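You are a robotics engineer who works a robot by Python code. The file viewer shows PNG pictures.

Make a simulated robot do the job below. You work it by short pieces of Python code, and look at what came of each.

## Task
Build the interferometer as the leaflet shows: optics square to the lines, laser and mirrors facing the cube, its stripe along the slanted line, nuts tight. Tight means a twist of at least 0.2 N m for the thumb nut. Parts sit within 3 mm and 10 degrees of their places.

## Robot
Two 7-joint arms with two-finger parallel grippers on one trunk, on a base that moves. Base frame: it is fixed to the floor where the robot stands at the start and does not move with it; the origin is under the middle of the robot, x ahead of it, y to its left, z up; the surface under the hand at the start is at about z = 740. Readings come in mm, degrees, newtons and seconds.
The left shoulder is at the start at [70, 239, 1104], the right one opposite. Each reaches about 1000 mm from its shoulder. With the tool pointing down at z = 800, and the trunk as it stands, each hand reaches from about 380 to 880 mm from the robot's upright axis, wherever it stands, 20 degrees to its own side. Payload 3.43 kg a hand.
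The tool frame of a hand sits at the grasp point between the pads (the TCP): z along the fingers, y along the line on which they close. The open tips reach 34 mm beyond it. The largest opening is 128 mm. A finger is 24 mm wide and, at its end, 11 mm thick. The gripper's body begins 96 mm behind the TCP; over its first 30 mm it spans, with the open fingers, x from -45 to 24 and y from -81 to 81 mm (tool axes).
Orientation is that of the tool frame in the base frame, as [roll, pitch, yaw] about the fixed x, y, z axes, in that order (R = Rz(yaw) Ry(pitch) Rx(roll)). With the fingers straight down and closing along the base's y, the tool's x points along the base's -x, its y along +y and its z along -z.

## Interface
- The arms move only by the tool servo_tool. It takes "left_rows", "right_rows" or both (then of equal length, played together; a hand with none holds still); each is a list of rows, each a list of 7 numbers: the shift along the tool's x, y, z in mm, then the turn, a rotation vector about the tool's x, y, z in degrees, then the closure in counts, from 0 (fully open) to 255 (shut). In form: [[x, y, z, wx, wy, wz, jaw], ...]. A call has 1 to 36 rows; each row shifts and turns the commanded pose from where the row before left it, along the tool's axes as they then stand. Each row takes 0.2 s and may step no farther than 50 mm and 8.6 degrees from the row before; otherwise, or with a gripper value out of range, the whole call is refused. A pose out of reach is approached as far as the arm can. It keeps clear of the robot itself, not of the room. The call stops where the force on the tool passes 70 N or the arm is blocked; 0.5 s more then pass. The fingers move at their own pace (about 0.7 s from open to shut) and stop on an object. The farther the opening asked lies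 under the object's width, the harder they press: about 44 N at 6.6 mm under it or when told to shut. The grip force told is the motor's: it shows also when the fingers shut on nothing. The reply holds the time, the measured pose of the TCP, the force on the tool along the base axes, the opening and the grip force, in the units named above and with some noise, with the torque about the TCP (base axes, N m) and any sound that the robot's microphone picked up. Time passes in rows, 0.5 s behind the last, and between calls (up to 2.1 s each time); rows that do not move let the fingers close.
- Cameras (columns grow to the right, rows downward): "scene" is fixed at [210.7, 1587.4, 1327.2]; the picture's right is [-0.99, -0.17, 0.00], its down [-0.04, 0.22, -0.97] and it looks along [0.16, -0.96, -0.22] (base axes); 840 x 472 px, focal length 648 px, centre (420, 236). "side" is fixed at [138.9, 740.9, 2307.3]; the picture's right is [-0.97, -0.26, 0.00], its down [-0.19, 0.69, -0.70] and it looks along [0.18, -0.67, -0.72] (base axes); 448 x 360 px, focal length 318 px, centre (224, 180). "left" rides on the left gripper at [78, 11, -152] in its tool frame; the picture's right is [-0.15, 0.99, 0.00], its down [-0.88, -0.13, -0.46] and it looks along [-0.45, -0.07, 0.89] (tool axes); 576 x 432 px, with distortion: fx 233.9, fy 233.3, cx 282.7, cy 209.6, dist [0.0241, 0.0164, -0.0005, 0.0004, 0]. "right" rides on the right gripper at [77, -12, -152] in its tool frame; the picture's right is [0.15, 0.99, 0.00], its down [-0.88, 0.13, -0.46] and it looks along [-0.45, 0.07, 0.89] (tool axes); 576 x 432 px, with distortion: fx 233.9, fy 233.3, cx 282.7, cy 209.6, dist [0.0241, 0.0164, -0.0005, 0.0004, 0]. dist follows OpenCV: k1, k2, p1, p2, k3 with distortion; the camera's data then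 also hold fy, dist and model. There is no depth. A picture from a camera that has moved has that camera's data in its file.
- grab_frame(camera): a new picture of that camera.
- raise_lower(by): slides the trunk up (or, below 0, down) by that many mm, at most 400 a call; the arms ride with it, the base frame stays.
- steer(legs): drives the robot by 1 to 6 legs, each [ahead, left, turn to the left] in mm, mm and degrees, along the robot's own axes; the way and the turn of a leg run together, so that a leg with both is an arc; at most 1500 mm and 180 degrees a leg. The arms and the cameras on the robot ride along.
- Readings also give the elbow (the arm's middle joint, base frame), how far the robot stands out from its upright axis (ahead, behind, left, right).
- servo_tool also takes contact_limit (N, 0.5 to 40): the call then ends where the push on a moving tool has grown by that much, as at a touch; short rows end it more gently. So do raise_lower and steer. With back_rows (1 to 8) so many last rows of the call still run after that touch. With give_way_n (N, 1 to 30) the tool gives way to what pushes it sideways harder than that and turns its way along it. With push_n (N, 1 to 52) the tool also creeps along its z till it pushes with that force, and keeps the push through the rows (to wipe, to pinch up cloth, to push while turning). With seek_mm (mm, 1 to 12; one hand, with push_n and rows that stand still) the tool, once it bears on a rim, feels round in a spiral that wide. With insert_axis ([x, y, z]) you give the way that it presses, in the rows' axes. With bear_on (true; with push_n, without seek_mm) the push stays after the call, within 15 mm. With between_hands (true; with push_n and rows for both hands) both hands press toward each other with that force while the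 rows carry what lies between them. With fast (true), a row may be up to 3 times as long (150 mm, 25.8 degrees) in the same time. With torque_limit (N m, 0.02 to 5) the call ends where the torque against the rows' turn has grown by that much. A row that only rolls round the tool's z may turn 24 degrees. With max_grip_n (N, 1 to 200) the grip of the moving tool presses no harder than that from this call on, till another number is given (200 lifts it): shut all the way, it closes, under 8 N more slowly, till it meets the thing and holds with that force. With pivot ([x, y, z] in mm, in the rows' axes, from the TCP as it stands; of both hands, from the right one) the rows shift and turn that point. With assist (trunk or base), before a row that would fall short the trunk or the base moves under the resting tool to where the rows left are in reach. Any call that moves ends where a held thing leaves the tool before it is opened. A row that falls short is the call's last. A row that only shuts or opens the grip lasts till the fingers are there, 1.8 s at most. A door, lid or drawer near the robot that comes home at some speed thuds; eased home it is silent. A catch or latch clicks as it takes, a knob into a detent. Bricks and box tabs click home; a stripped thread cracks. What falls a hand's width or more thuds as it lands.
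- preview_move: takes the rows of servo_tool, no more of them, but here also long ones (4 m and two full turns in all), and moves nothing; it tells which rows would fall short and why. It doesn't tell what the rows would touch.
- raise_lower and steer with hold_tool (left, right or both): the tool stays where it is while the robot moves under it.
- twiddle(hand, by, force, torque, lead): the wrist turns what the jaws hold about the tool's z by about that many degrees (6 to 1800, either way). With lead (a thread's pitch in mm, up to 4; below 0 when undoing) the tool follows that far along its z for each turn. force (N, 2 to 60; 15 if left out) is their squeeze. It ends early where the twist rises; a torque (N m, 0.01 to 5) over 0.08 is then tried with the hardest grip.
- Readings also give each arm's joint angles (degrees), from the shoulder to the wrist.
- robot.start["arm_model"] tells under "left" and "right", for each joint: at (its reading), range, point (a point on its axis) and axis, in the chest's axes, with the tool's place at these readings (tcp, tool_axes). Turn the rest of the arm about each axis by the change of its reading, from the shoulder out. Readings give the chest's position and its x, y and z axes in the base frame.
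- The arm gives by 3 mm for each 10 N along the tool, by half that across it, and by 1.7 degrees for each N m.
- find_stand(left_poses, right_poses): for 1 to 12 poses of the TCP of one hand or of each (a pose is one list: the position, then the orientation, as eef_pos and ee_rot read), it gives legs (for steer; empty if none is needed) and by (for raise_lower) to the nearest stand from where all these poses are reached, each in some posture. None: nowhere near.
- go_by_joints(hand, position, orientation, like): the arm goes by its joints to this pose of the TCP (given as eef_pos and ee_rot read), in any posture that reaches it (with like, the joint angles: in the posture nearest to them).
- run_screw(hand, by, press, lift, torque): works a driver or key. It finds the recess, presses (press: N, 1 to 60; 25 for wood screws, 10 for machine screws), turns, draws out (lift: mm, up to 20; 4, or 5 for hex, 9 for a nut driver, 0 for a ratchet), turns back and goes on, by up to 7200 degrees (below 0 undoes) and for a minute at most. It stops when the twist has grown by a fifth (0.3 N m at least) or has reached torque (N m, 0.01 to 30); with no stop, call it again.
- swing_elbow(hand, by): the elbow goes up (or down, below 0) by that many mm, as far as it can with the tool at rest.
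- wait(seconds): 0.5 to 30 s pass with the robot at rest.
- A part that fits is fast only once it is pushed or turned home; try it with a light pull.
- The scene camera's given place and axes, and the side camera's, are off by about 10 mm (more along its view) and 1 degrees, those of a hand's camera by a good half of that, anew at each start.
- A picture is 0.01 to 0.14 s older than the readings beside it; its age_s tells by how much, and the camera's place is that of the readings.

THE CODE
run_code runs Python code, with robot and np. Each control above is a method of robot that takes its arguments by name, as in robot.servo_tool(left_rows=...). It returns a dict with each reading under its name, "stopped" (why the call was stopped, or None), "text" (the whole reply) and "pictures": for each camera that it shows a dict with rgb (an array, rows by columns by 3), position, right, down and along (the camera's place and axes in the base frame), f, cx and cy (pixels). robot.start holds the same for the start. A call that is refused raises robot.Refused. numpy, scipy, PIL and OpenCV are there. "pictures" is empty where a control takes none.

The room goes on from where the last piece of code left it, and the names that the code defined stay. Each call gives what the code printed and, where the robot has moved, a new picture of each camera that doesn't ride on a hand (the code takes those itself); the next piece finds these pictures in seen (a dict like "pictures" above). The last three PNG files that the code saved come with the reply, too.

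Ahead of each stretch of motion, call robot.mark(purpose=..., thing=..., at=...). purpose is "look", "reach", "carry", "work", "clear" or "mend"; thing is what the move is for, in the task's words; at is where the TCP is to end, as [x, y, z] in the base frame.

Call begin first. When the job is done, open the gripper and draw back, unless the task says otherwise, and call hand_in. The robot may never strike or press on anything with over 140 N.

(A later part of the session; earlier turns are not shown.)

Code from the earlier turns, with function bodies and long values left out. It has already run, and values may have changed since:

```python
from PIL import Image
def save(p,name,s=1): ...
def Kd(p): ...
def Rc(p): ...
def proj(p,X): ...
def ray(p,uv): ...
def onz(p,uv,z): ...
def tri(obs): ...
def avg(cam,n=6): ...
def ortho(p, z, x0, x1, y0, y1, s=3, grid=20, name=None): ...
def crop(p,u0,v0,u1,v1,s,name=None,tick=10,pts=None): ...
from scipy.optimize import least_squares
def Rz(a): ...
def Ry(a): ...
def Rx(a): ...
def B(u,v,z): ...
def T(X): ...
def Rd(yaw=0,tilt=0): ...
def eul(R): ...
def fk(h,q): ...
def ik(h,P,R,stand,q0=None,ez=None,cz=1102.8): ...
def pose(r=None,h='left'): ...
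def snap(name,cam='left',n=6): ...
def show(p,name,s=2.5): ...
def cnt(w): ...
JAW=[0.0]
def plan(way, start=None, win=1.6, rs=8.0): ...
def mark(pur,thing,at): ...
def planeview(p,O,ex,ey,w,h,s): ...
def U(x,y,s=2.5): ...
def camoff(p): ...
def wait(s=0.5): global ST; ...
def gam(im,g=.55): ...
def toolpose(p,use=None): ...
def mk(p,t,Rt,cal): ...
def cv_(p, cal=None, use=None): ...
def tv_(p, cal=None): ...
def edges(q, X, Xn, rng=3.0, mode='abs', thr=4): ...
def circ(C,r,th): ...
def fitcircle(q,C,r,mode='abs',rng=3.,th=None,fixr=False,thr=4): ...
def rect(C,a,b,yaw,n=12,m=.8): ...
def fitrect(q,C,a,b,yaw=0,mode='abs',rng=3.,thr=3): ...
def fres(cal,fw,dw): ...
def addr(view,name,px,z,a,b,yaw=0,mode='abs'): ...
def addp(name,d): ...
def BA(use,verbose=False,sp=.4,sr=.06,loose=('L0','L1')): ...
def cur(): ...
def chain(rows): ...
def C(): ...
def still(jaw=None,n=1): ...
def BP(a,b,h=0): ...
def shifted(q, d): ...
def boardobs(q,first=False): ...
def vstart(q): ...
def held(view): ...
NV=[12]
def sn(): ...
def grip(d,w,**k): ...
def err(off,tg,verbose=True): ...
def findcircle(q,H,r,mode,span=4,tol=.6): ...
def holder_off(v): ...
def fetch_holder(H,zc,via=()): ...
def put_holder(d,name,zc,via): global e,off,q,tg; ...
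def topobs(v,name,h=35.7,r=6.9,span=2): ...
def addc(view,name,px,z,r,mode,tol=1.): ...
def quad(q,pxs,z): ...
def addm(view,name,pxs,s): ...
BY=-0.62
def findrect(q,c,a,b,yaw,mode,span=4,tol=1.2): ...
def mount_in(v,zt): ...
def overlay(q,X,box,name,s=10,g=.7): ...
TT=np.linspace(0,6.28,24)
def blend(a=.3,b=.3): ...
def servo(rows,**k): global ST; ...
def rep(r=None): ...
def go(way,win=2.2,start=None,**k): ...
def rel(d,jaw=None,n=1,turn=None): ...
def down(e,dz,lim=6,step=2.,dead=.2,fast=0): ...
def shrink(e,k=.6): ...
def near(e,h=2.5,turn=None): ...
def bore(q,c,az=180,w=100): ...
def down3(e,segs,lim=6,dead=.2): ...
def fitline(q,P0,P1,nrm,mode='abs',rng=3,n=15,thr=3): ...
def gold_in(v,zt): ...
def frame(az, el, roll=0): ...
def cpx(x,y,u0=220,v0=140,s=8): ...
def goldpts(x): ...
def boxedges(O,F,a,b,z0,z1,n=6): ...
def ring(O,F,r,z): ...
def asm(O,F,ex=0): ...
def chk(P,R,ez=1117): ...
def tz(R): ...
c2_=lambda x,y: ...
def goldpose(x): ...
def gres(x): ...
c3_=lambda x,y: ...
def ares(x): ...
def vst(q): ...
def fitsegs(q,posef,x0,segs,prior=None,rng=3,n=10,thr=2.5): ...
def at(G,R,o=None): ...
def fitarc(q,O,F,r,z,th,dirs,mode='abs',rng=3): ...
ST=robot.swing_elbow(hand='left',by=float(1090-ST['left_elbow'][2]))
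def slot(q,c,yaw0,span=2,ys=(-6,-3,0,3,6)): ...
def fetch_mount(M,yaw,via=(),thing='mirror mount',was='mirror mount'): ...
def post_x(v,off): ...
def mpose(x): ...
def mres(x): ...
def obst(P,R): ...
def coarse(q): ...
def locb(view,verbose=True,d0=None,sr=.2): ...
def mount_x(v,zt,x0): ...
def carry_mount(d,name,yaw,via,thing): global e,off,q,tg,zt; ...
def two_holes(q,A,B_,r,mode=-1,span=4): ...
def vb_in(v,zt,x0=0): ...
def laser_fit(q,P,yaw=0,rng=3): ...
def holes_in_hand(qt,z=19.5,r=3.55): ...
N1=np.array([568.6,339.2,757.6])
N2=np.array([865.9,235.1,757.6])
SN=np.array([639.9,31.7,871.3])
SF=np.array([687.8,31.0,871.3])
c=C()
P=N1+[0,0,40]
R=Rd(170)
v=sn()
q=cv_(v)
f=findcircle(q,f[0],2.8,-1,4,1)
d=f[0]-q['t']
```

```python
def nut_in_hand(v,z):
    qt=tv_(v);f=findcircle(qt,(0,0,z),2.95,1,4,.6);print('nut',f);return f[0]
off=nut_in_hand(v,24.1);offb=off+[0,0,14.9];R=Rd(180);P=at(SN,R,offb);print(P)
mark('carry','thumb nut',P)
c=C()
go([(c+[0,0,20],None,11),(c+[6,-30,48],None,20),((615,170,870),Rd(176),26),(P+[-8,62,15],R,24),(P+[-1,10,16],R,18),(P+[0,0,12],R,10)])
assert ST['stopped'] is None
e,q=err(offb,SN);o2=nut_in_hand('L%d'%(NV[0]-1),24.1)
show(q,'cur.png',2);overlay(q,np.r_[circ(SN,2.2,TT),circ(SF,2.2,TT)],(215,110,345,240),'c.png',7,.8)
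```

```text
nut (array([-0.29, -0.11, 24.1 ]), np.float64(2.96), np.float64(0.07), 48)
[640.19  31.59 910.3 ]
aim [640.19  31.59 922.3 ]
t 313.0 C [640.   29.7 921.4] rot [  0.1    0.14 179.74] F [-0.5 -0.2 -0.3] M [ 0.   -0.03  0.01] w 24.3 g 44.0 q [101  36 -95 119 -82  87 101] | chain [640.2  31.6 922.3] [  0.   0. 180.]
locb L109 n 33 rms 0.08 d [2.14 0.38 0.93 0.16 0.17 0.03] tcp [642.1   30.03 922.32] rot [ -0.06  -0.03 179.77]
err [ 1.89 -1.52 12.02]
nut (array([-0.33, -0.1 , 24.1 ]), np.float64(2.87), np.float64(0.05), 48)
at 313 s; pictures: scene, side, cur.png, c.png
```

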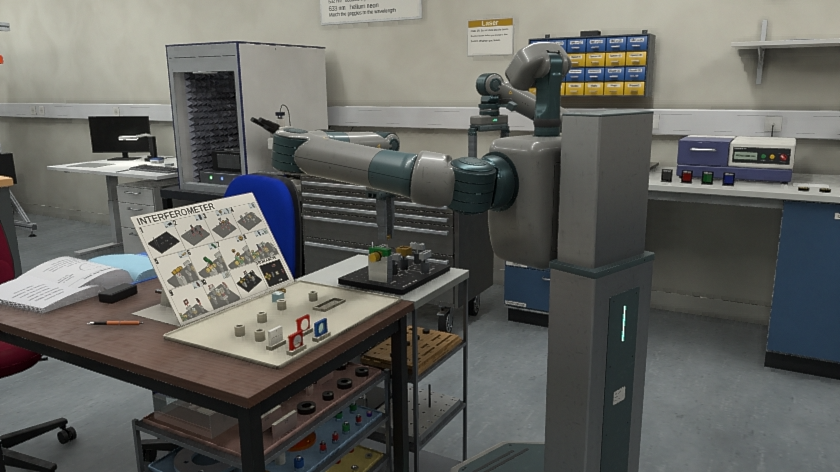

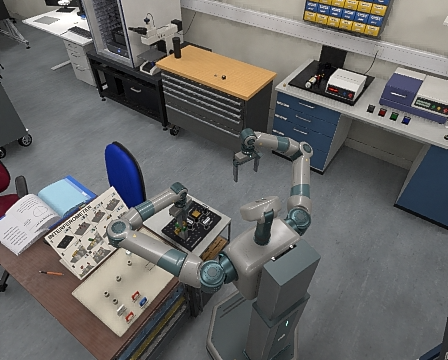

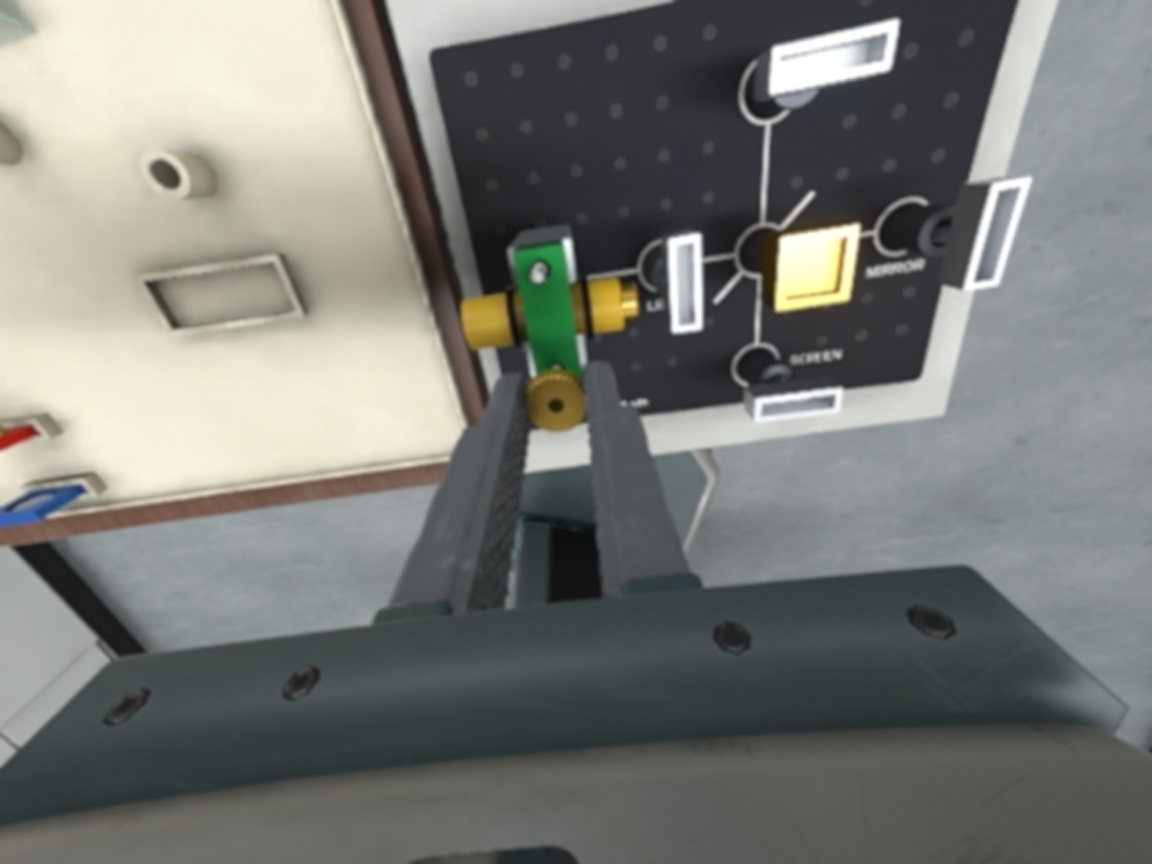

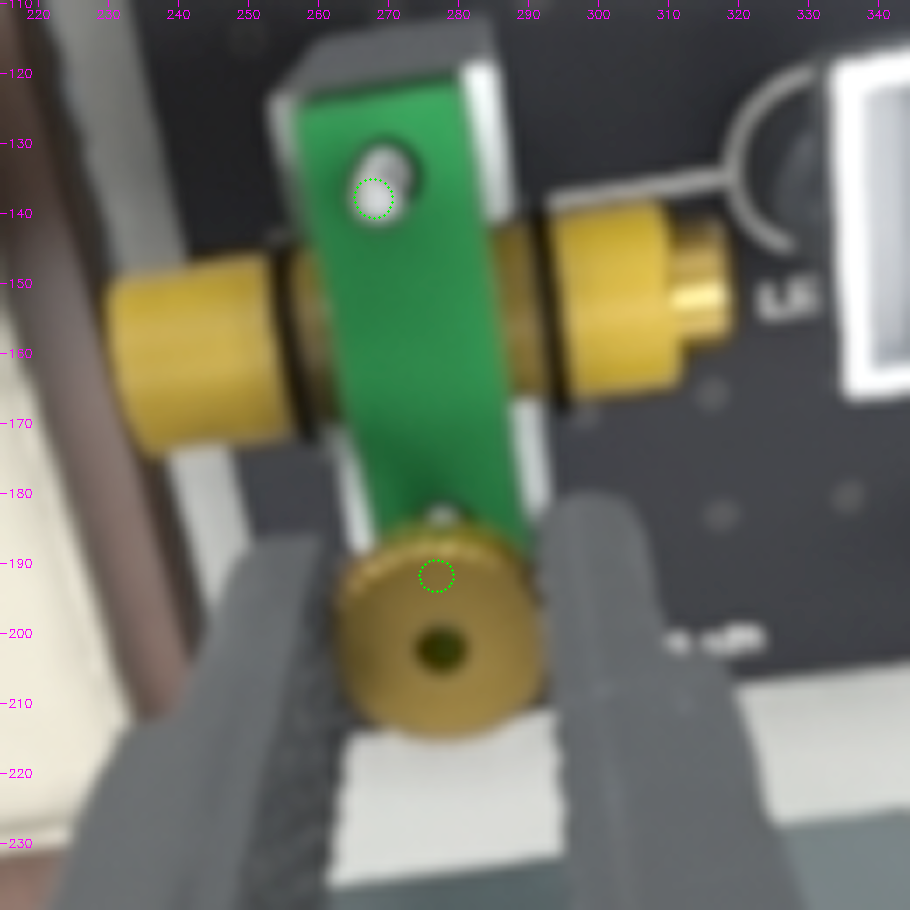

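```python
def studfix(q,S=None):
    S=SF if S is None else S
    f=findcircle(q,S,2.2,1,0,.6);print('stud',f);return f[0]-S if f else np.zeros(3)
dS=studfix(q);print(dS);tg=SN+np.clip(dS,-.6,.6)*.8
e=q['t']+q['Rt']@offb-tg
near(shrink(e),2.5);assert ST['stopped'] is None
e,q=err(offb,tg);studfix(q)
if np.linalg.norm(e[:2])<1.6:
    down3(shrink(e),[(e[2]+3,1.),(14,2)],4,dead=.3)
    e,q=err(offb,tg);nut_in_hand('L%d'%(NV[0]-1),24.1)
overlay(q,np.r_[circ(SN,2.2,TT),circ(SF,2.2,TT)],(215,110,345,240),'c.png',7,.8)
```

```text
stud (array([687.66,  30.68, 871.3 ]), np.float64(2.35), np.float64(0.4), 45)
[-0.14 -0.32  0.  ]
t 314.2 C [638.5  31.8 912.2] rot [  0.07  -0.06 179.72] F [-0.5 -0.1 -0.2] M [-0.   -0.02  0.02] w 24.3 g 44.1 q [100  36 -95 119 -83  87 102] | chain [638.6  31.9 912.5] [  0.03   0.04 179.93]
locb L110 n 30 rms 0.1 d [ 1.47 -0.47  0.6   0.05 -0.03  0.06] tcp [639.95  31.29 912.77] rot [  0.02  -0.03 179.77]
err [-0.16 -0.05  2.47]
stud (array([687.57,  30.74, 871.3 ]), np.float64(2.24), np.float64(0.42), 47)
t 317.4 C [637.8  31.6 899.2] rot [   0.09    0.07 -179.77] F [ 2.   0.4 -0.1] M [-0.03 -0.05  0.02] w 24.3 g 43.5 q [ 99  36 -96 119 -84  86 102] | chain [638.6  31.9 892.4] [  0.04   0.01 179.88]
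   > stopped in row 14 (left hand): the force on the tool changed by as much as was asked; the commanded pose now lies on the row's line, as far along as the tool got
locb L111 n 31 rms 0.09 d [ 2.53 -0.78 -0.06  0.08  0.06  0.03] tcp [640.28  30.82 899.13] rot [   0.      0.01 -179.74]
err [  0.2   -0.51 -11.17]
nut (array([-0.02, -0.13, 24.1 ]), np.float64(3.36), np.float64(0.11), 39)
at 317 s; pictures: scene, side, c.png
```

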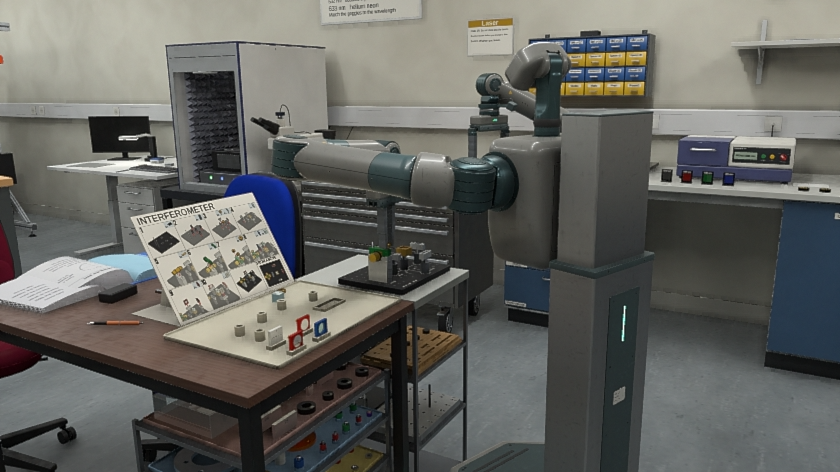

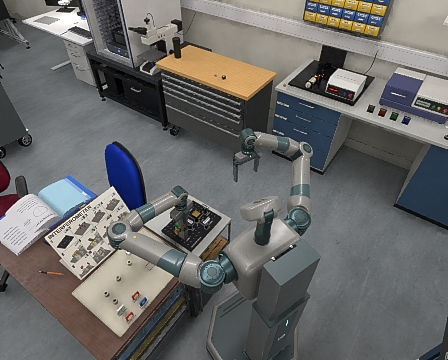

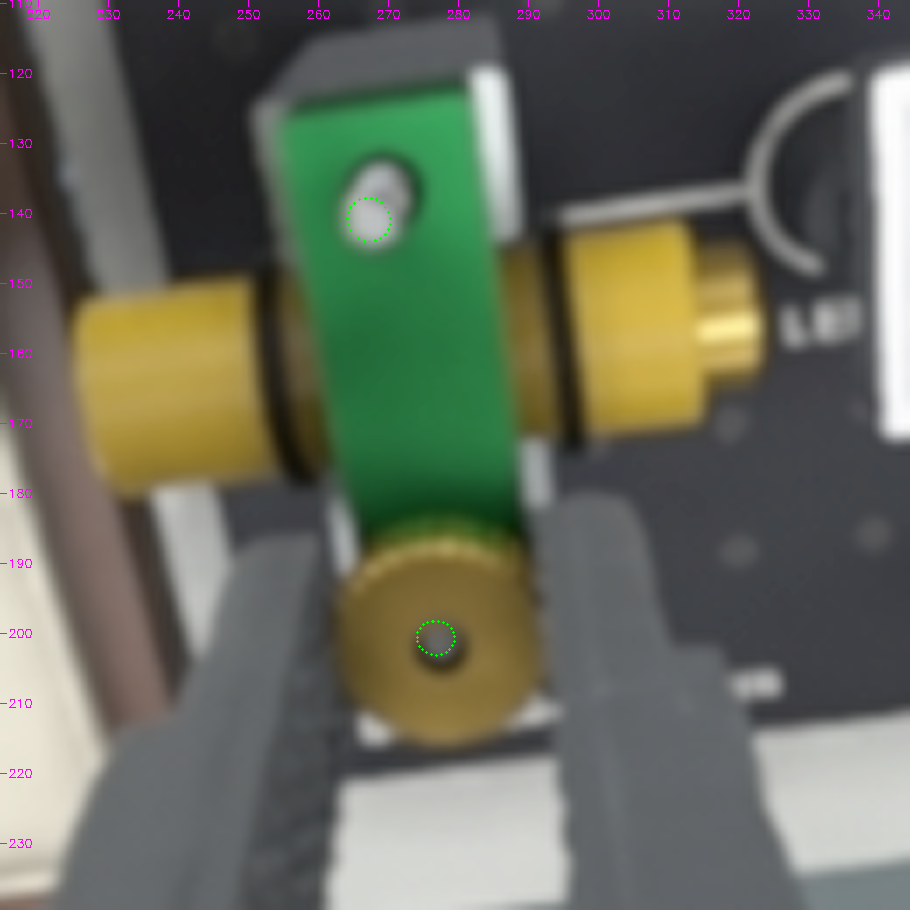

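```python
def tw(by,**k):
    global ST
    ST=robot.twiddle(hand='left',by=by,**k);blend(1,1);JAW[0]=cnt(ST['left_grip_width']);rep();return ST
mark('work','thumb nut',C()+[0,0,-6])
tw(720,force=15,torque=.35,lead=1.)
e,q=err(offb,tg)
show(q,'cur.png',2);overlay(q,np.r_[circ(SN,2.2,TT),circ(SF,2.2,TT)],(215,110,345,240),'c.png',7,.8)
```

```text
t 345.4 C [638.9  31.8 896.2] rot [-0.44 -0.35  0.33] F [ 0.2 -0.9 -0.5] M [-0.01 -0.   -0.03] w 38.7 g 0.1 q [ 80  35 -72 120 -92 105 -77] | chain [638.9  31.8 896.2] [-0.44 -0.35  0.33]
   > left_mean force: [-0.13, -0.24, 0.07]
   > fingers rolled: 720.0
   > strokes: 5
locb L112 n 17 rms 0.06 d [ 1.04  0.01  1.22 -0.02  0.03  0.05] tcp [639.94  31.84 897.38] rot [-0.46 -0.32  0.38]
err [  0.66  -0.03 -12.91]
at 345 s; pictures: scene, side, cur.png, c.png
```

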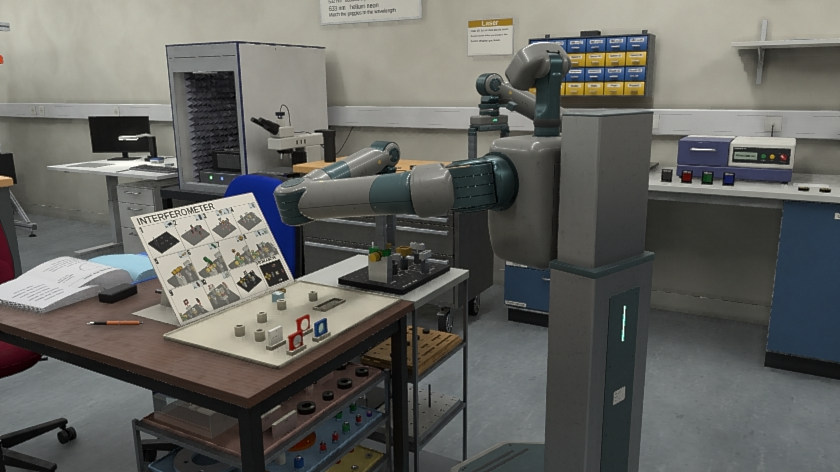

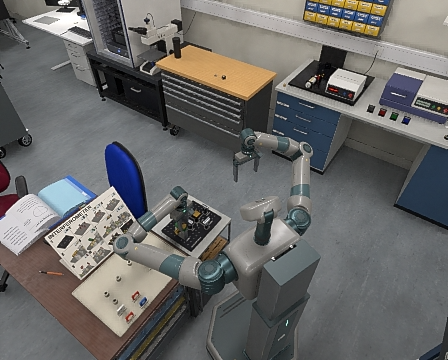

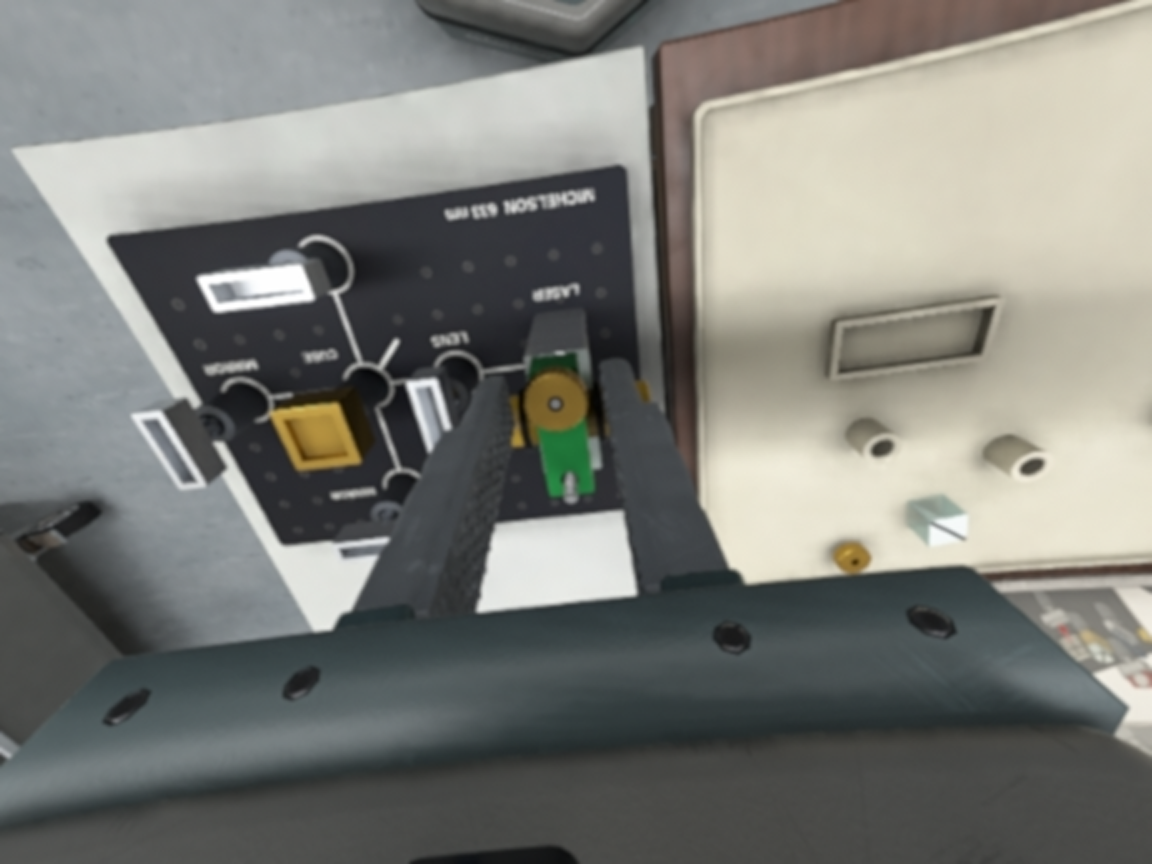

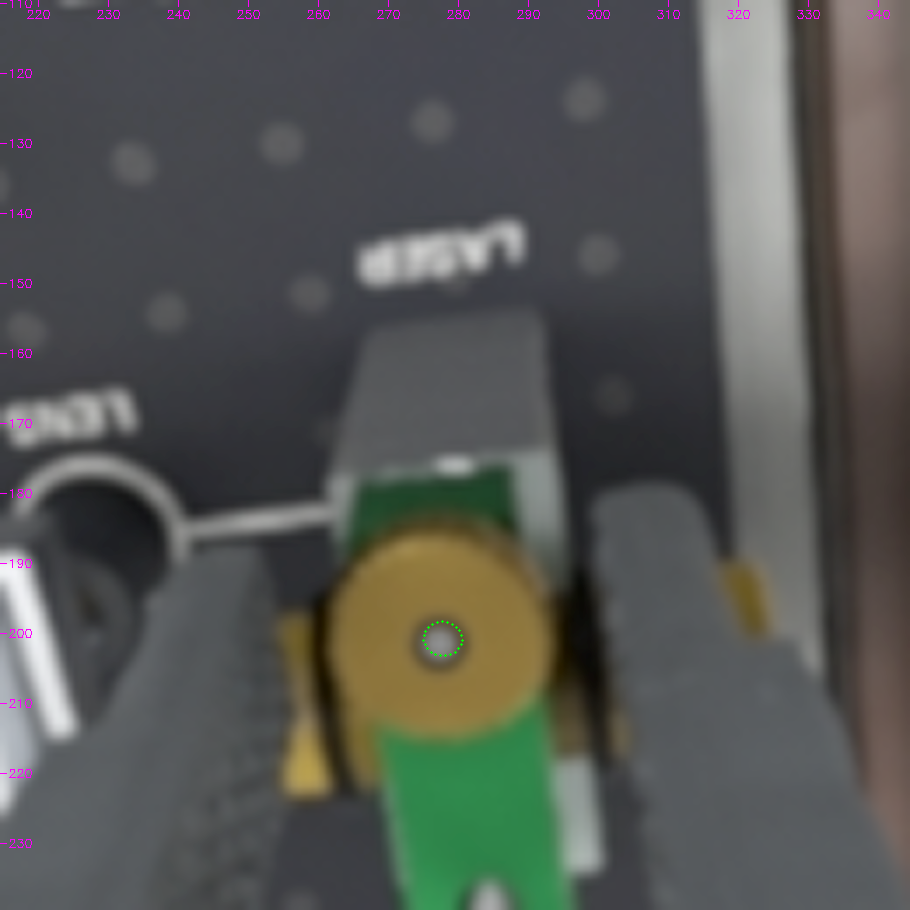

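```python
print(ST['text'])
print([k for k in ST]);print(T(ST['left_elbow']) if 'left_elbow' in ST else '')
```

```text
time_s: 345.4
left_eef_pos: [609.6, -194.6, 897.8]
left_ee_rot: [-179.6, 0.3, 159.8]
left_ft_force: [-0.1, -0.9, -0.5]
left_mean force: [-0.13, -0.24, 0.07]
left_torque: [-0.01, 0.0, -0.03]
left_grip_width: 38.7
left_grasp_force: 0.1
left_joint angles: [79.9, 34.9, -71.6, 119.7, -91.7, 104.6, -77.0]
left_elbow: [757.8, 98.8, 1047.7]
right_eef_pos: [337.4, -493.7, 1081.3]
right_ee_rot: [-180.0, 0.0, 140.0]
right_ft_force: [0.3, -0.2, 0.1]
right_mean force: [-0.04, 0.26, 0.05]
right_torque: [0.0, -0.01, 0.01]
right_grip_width: 128.0
right_grasp_force: 0.1
right_joint angles: [100.0, 48.8, -66.6, 114.7, -69.7, 114.6, -108.3]
right_elbow: [63.6, -623.9, 1167.7]
trunk travel left (down, up): [-583.0, 357.0]
robot x, y, heading: [130.9, 27.9, -39.7]
stands out: [559.0, 299.0, 536.0, 623.0]
chest position: [131.4, 24.7, 1102.5]
chest axes: [[0.7661, -0.6428, -0.0041], [0.6428, 0.7661, 0.0004], [0.0029, -0.003, 1.0]]
fingers rolled: 720.0
strokes: 5
['stopped', 'text', 'time_s', 'left_eef_pos', 'left_ee_rot', 'left_ft_force', 'left_mean force', 'left_torque', 'left_grip_width', 'left_grasp_force', 'left_joint angles', 'left_elbow', 'right_eef_pos', 'right_ee_rot', 'right_ft_force', 'right_mean force', 'right_torque', 'right_grip_width', 'right_grasp_force', 'right_joint angles', 'right_elbow', 'trunk travel left (down, up)', 'robot x, y, heading', 'stands out', 'chest position', 'chest axes', 'fingers rolled', 'strokes', 'pictures']
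[ 675.21  357.93 1047.7 ]
at 345 s; pictures: none, as the robot has not moved
```

```python
mark('work','thumb nut',C()+[0,0,-4.5])
tw(1800,force=15,torque=.35,lead=1.)
print(T(ST['left_elbow']))
e,q=err(offb,tg)
show(q,'cur.png',2);overlay(q,np.r_[circ(SN,2.2,TT),circ(SF,2.2,TT)],(215,130,345,260),'c.png',7,.8)
```

```text
t 391.1 C [640.1  31.2 895.5] rot [-0.34  0.43 89.29] F [-0.2  0.3  0.2] M [ 0.   -0.01 -0.01] w 39.3 g 0.0 q [ 75  33 -66 120 -94 110  12] | chain [640.1  31.2 895.5] [-0.34  0.43 89.29]
   > left_mean force: [-0.68, -0.15, -0.41]
   > fingers rolled: 809.0
   > strokes: 7
   > stopped: the twist at the wrist rose to the torque asked for
[ 671.3   349.53 1019.4 ]
locb L113 n 26 rms 0.12 d [-0.1   0.04  0.56 -0.01  0.03  0.01] tcp [640.01  31.22 896.04] rot [-0.31  0.44 89.31]
err [  0.54  -0.23 -14.26]
at 391 s; pictures: scene, side, cur.png, c.png
```

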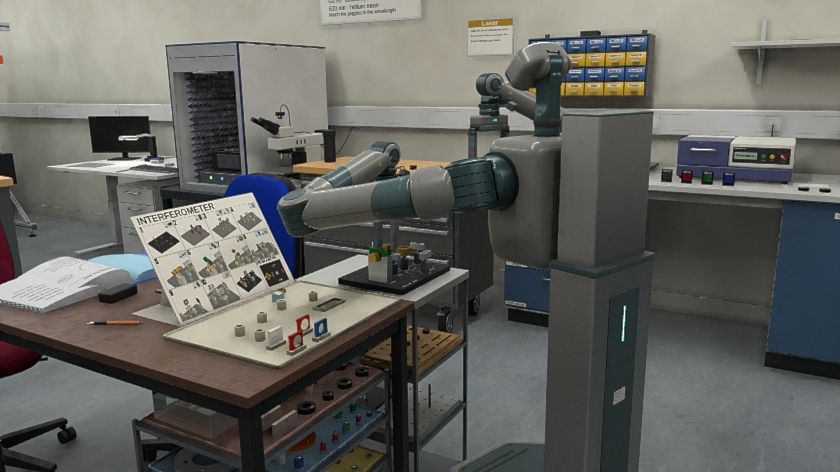

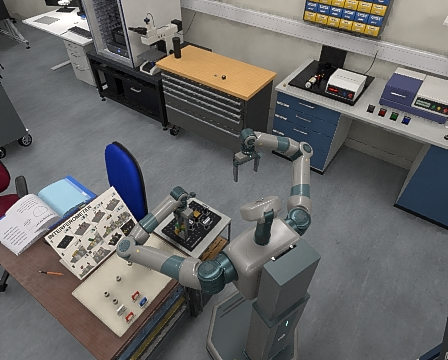

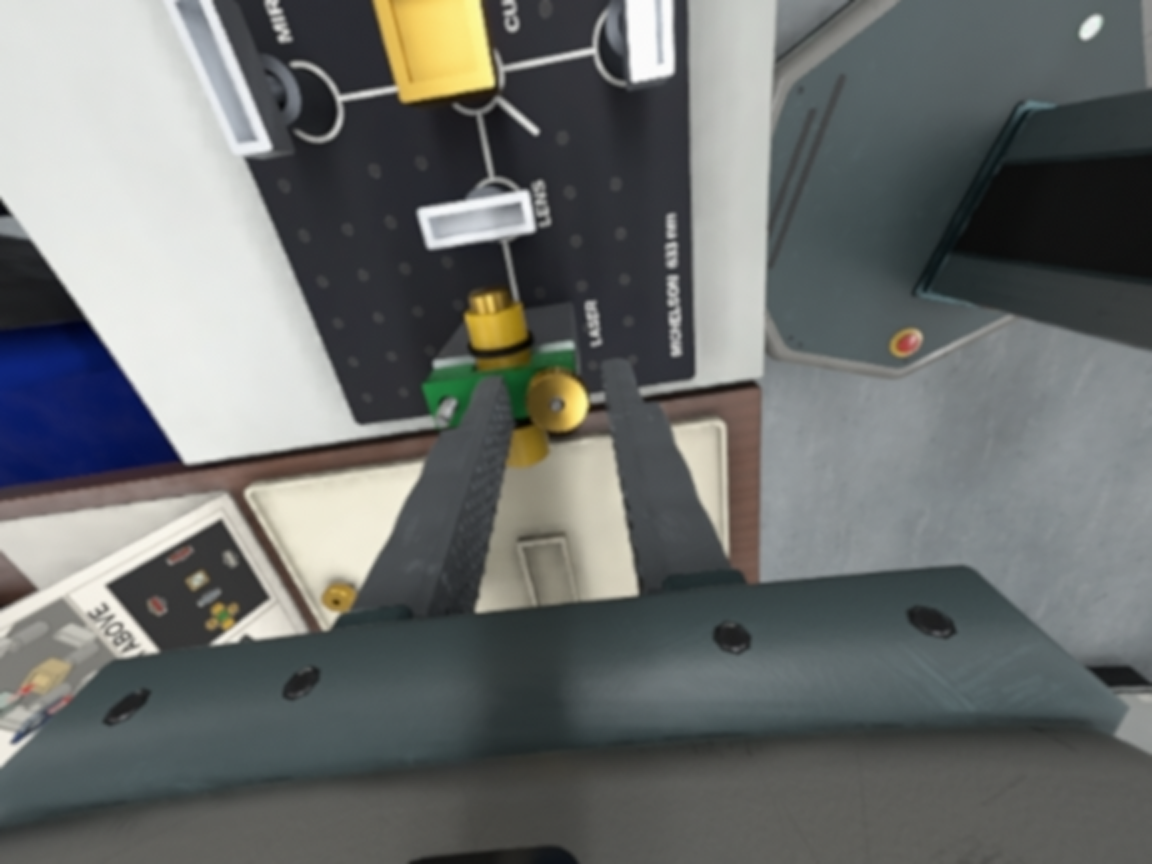

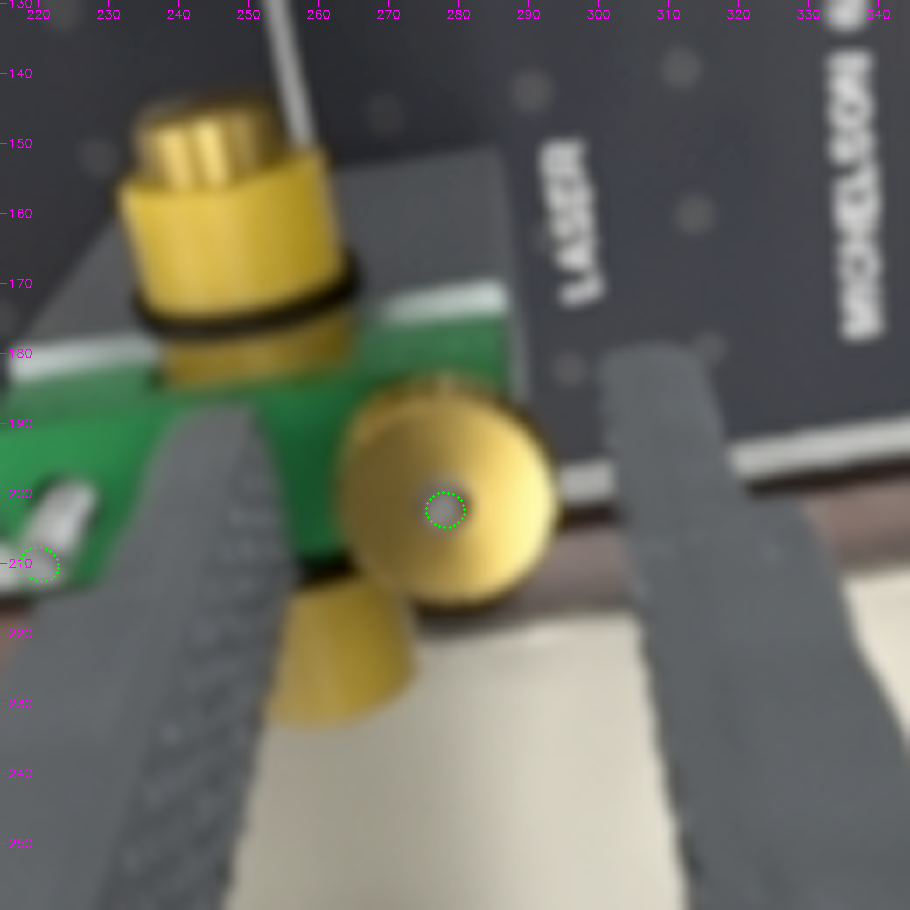

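```python
Qs={n:locb(n,False) for n in ['L105','L111','L112','L113']}
def multi_fit(qs,posef,x0,segs,rng=3,n=10,thr=2.5,chan=None):
    x=np.array(x0,float)
    def W(x):
        S=posef(x);P=np.vstack([np.linspace(a,b,n) for a,b in S]);D=np.vstack([np.tile((np.array(b,float)-a)*.002,(n,1)) for a,b in S]);return P,P+D
    for it in range(4):
        E=[]
        for qq,use in zip(qs,segs):
            q2=dict(qq)
            if chan: q2['rgb']=np.repeat(np.clip(chan(qq['rgb'].astype(float)),0,255)[...,None],3,2)
            m,nn,ok=edges(q2,*W(x),rng if it<2 else 1.5,'abs',thr);E.append((m,nn,ok*np.repeat(use,n)))
        s=least_squares(lambda x:np.concatenate([((proj(qq,W(x)[0])-m)*nn).sum(1)*ok for qq,(m,nn,ok) in zip(qs,E)]),x,loss='soft_l1',f_scale=.25);x=s.x
    print('fit',x,s.fun.reshape(len(qs),-1,n).mean(2).round(2));return x,W(x)[0]
def cl(x):
    O=BP(x[0],x[1],x[2]);F=Rz(BY+x[3]);a,b=x[4],x[5]
    return [(O+F@np.array(p),O+F@np.array(r)) for p,r in [((a,-8,0),(a,8,0)),((16,b,0),(31,b,0)),((16,-b,0),(31,-b,0))]]
x,P=multi_fit([Qs['L105'],Qs['L111'],Qs['L112']],cl,[.3,130.5,95,0,33,11],[[1,1,0],[1,1,1],[1,1,1]],rng=2)
Image.fromarray(np.hstack([crop(Qs[n],*b,9,pts=proj(Qs[n],P)) for n,b in (('L105',(225,180,270,235)),('L111',(245,110,290,165)),('L112',(262,205,307,260)))])).save('c.png')
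```

```text
fit [-613.06  306.61 -467.93   34.42  239.47  607.51] [[ 0.  0.  0.]
 [ 0.  0. -0.]
 [ 0.  0.  0.]]
at 391 s; pictures: c.png
```

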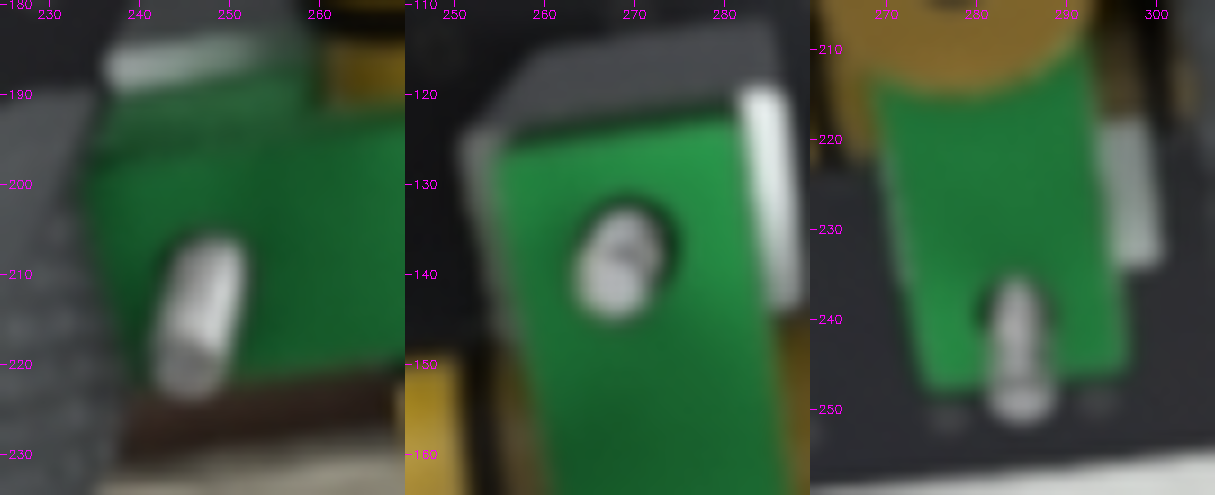

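```python
print(tri([(Qs['L111'],(254.7,126.3)),(Qs['L112'],(297,245.7)),(Qs['L105'],(239,222.3))]))
print(tri([(Qs['L111'],(281.4,122.4)),(Qs['L112'],(274.3,248.0)),(Qs['L105'],(233.5,197.5))]))
print(tri([(Qs['L111'],(267.6,140.9)),(Qs['L112'],(285,249.3)),(Qs['L105'],(245.5,220))]))
chk((866,235,797),Rd(90),ez=1020)
```

```text
(array([697.33,  40.49, 855.66]), [array([-0.8, -0.2]), array([-0.8, -0.3]), array([-0.1,  0.3])])
(array([696.75,  18.89, 855.39]), [array([0.6, 0.1]), array([-0.1, -0.7]), array([-0.8,  0.9])])
(array([687.71,  30.62, 871.87]), [array([0.1, 0.2]), array([-0.2, -0.5]), array([-0.7,  0.5])])
[866 235 797] [  71.   50.  -71.   84. -102.   93.  -40.] 0.0 elbow [ 627.  474. 1020.] wrist [ 866.  235. 1033.]
at 391 s; pictures: none, as the robot has not moved
```

```python
ps=robot.grab_frame(camera='scene')['pictures']['scene'];pd=robot.grab_frame(camera='side')['pictures']['side']
for a,b in (((129,216),(42,232)),((180,326),(69,278))):
    X,r=tri([(ps,a),(pd,b)]);print(T(X),r)
Image.fromarray(crop(pd,30,190,150,300,8)).save('c.png')
for n in ('L112','L113'): print(findcircle(Qs[n],N2+[0,0,.5],2.6,-1,2,1))
```

```text
[1113.92  528.09 1009.68] [array([-2.6, -1. ]), array([1.5, 0.1])]
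[953.6  558.39 759.95] [array([-12.9,  -4.3]), array([6.8, 0.6])]
(array([865.  , 233.71, 758.1 ]), np.float64(2.78), np.float64(0.14), 48)
(array([865.18, 232.28, 758.1 ]), np.float64(2.99), np.float64(0.12), 48)
at 391 s; pictures: c.png
```

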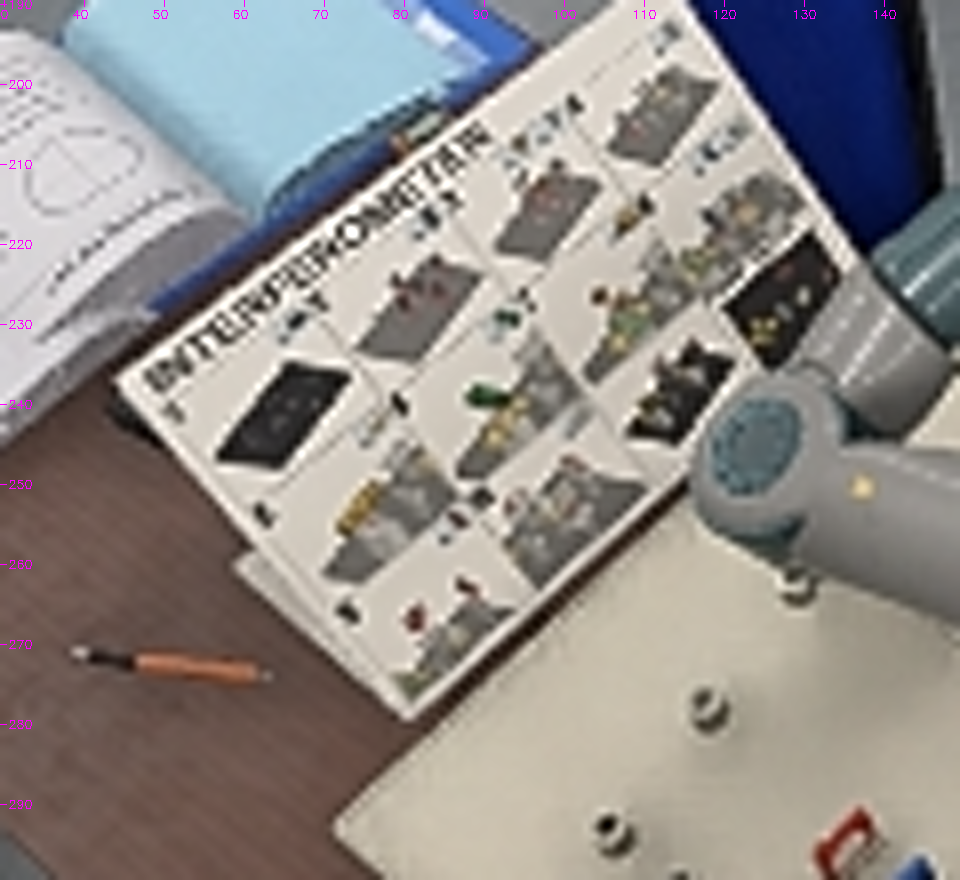

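```python
N2=np.array([865.5,234.6,758.2])
c=C();P=N2+[0,0,40];R=Rd(115)
mark('reach','thumb nut',P)
go([(c+[0,0,26],Rd(90),14,cnt(40)),(c+[25,50,32],Rd(93),32,cnt(41)),(P+[-25,-25,55],Rd(112),38,cnt(44)),(P,R,18,cnt(44))])
assert ST['stopped'] is None;print(T(ST['left_elbow']))
v=sn();q=cv_(v);f=findcircle(q,N2,2.9,-1,4,1);print(f,f[0]-q['t'],q['Rt'].T@(f[0]-q['t']))
show(q,'cur.png',2);overlay(q,np.r_[circ(f[0],f[1],TT),circ(f[0],12.5,TT)],(235,160,325,240),'c.png',10,.8)
```

```text
aim [865.5 234.6 798.2]
t 395.0 C [865.7 235.5 798.8] rot [  0.02   0.02 114.77] F [-0.5 -0.8  0.1] M [-0.03  0.02  0.  ] w 42.6 g 0.0 q [ 78  52 -82  85 -97  88 -13] | chain [865.5 234.6 798.2] [  0.  -0. 115.]
[ 625.26  482.1  1049.7 ]
(array([864.65, 235.5 , 758.2 ]), np.float64(2.73), np.float64(0.06), 48) [ -1.01  -0.01 -40.57] [-0.43  0.9  40.57]
at 395 s; pictures: scene, side, cur.png, c.png
```

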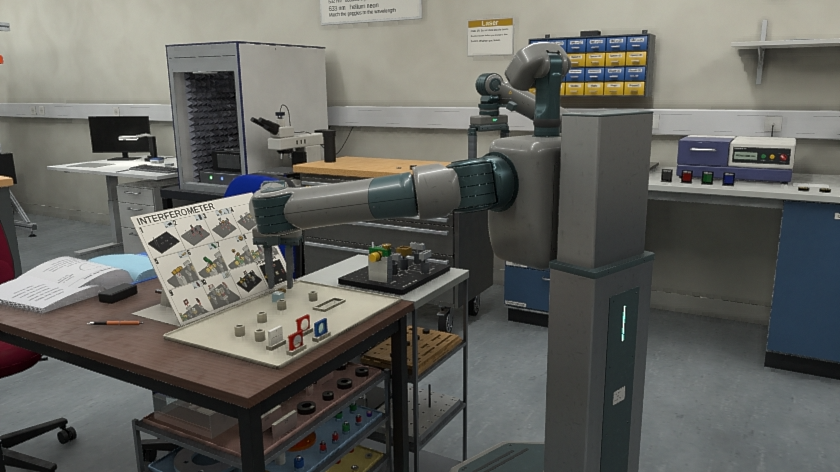

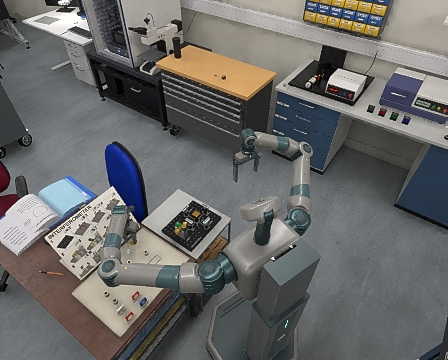

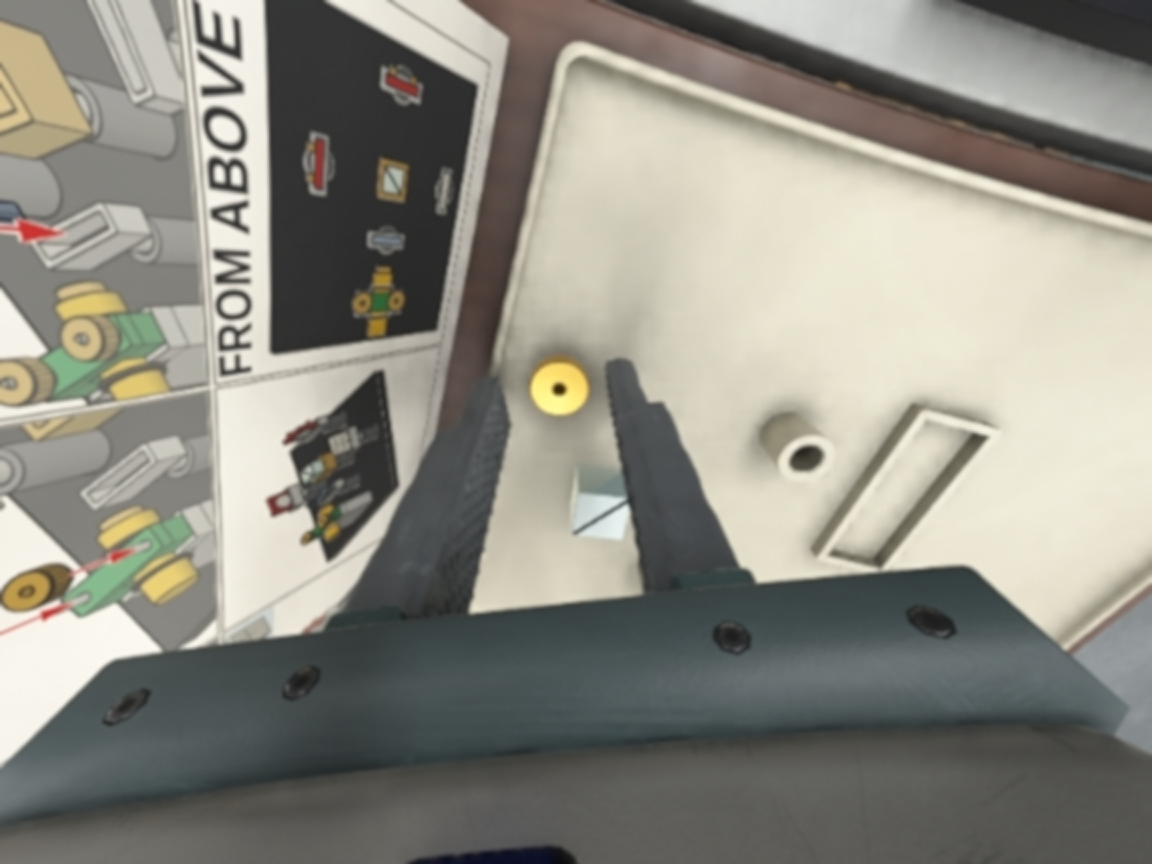

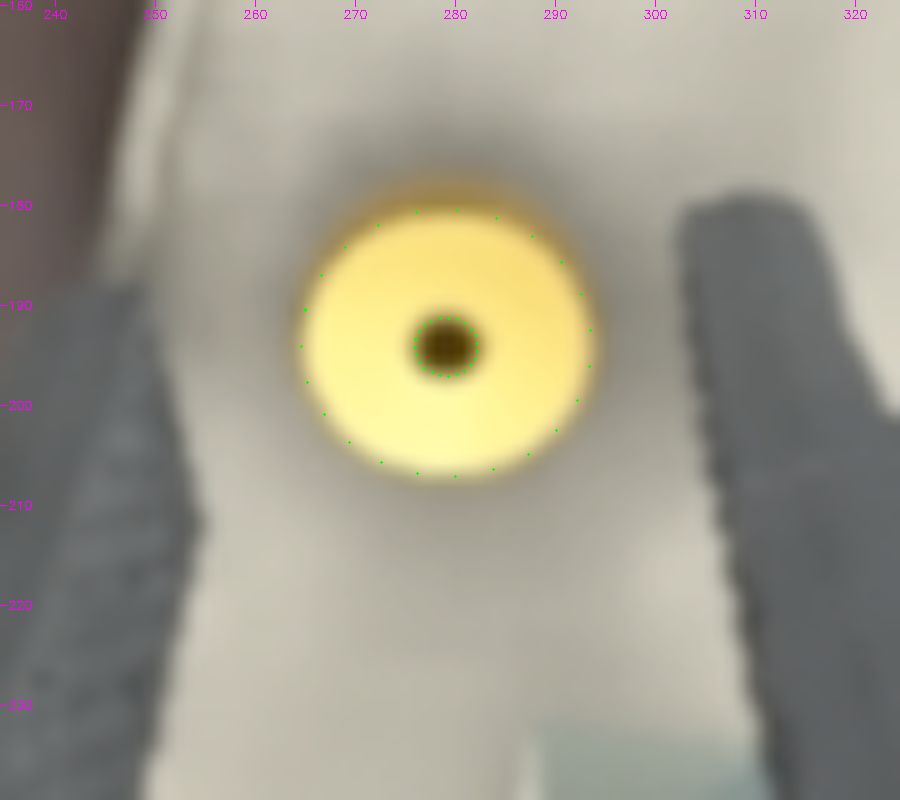

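```python
Image.fromarray(gam(crop(q,235,120,285,200,10),.9)).save('c.png')
for z in (743,748,753): print(z,onz(q,[[247,184],[251.3,162],[249.5,184],[253.7,162],[283,32]],z).round(1).tolist())
q65=cv_('L65');q101=cv_('L101')
Image.fromarray(np.hstack([ortho(qq,748,850,920,180,280,4,10) for qq in (q,q65,Qs['L112'],)])).save('d.png')
```

```text
743 [[894.0, 240.2, 743.0], [894.7, 219.1, 743.0], [891.8, 239.5, 743.0], [892.7, 218.5, 743.0], [893.1, 124.8, 743.0]]
748 [[893.8, 238.1, 748.0], [894.4, 217.6, 748.0], [891.6, 237.5, 748.0], [892.5, 217.0, 748.0], [892.9, 125.6, 748.0]]
753 [[893.5, 236.1, 753.0], [894.1, 216.1, 753.0], [891.4, 235.5, 753.0], [892.2, 215.5, 753.0], [892.7, 126.4, 753.0]]
at 395 s; pictures: c.png, d.png
```

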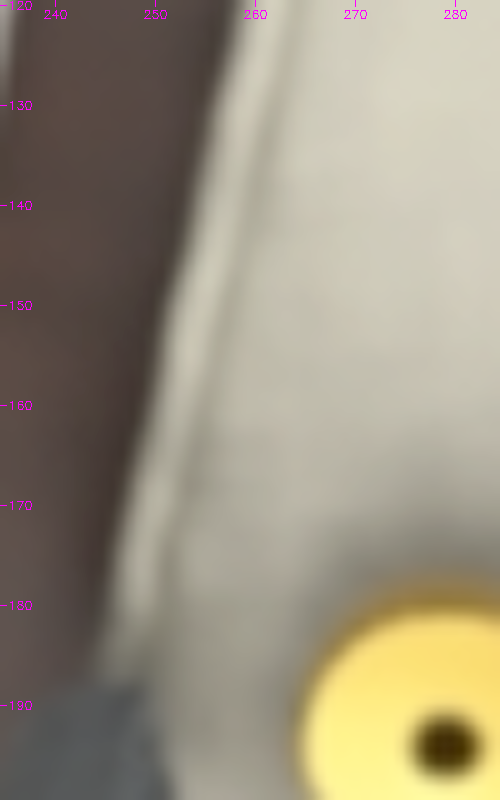

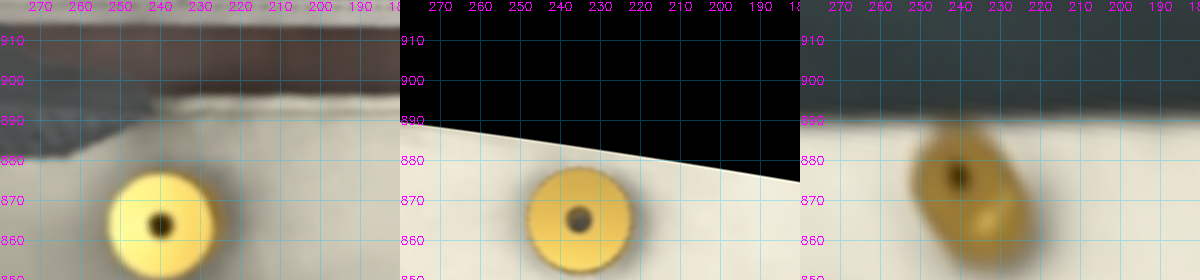

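```python
N2=f[0].copy();mark('reach','thumb nut',N2+[0,0,23.5])
go([(N2+[0,0,34],Rd(155),10,cnt(38)),(N2+[0,0,23.8],Rd(158),6,cnt(34))],win=1.8,start=vst(q));assert ST['stopped'] is None
v=sn();q=cv_(v);f=findcircle(q,f[0],2.8,-1,4,1);d=f[0]-q['t'];dt=q['Rt'].T@d;print(f,d,dt)
if abs(dt[0])>.7 or abs(dt[1])>1.5 or abs(dt[2]-23.5)>1.5: grip((d[0]*.55,d[1]*.55,(23.5-dt[2])*.55),34)
else: servo(still(255))
v=sn();q=cv_(v);f=findcircle(q,f[0],2.8,-1,4,1);d=f[0]-q['t'];print(f,d,q['Rt'].T@d)
overlay(q,np.r_[circ(f[0],f[1],TT),circ(f[0],12.5,TT)],(235,165,325,245),'c.png',10,.8)
```

```text
aim [864.65 235.5  782.  ]
t 397.4 C [862.1 232.6 782.9] rot [ -0.26   0.26 158.05] F [ 0.2 -0.  -0.2] M [ 0.02 -0.02  0.  ] w 33.5 g 0.0 q [ 76  52 -80  86 -99  88  31] | chain [864.5 234.9 781.6] [  0.   0. 158.]
(array([864.21, 234.24, 758.2 ]), np.float64(3.02), np.float64(0.06), 48) [  2.14   1.61 -24.69] [ 1.27 -2.18 24.71]
t 398.5 C [862.9 234.4 781.4] rot [ -0.21   0.15 158.1 ] F [ 0.1  0.7 -0.2] M [-0.   -0.02  0.01] w 24.5 g 44.4 q [ 76  52 -80  86 -99  88  30] | chain [865.  235.1 781.3] [ -0.07   0.07 158.01]
   > left_mean force: [0.1, 0.22, -0.08]
(array([863.98, 234.16, 758.2 ]), np.float64(3.07), np.float64(0.07), 48) [  1.04  -0.26 -23.24] [ 1.   -0.06 23.25]
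at 399 s; pictures: scene, side, c.png
```

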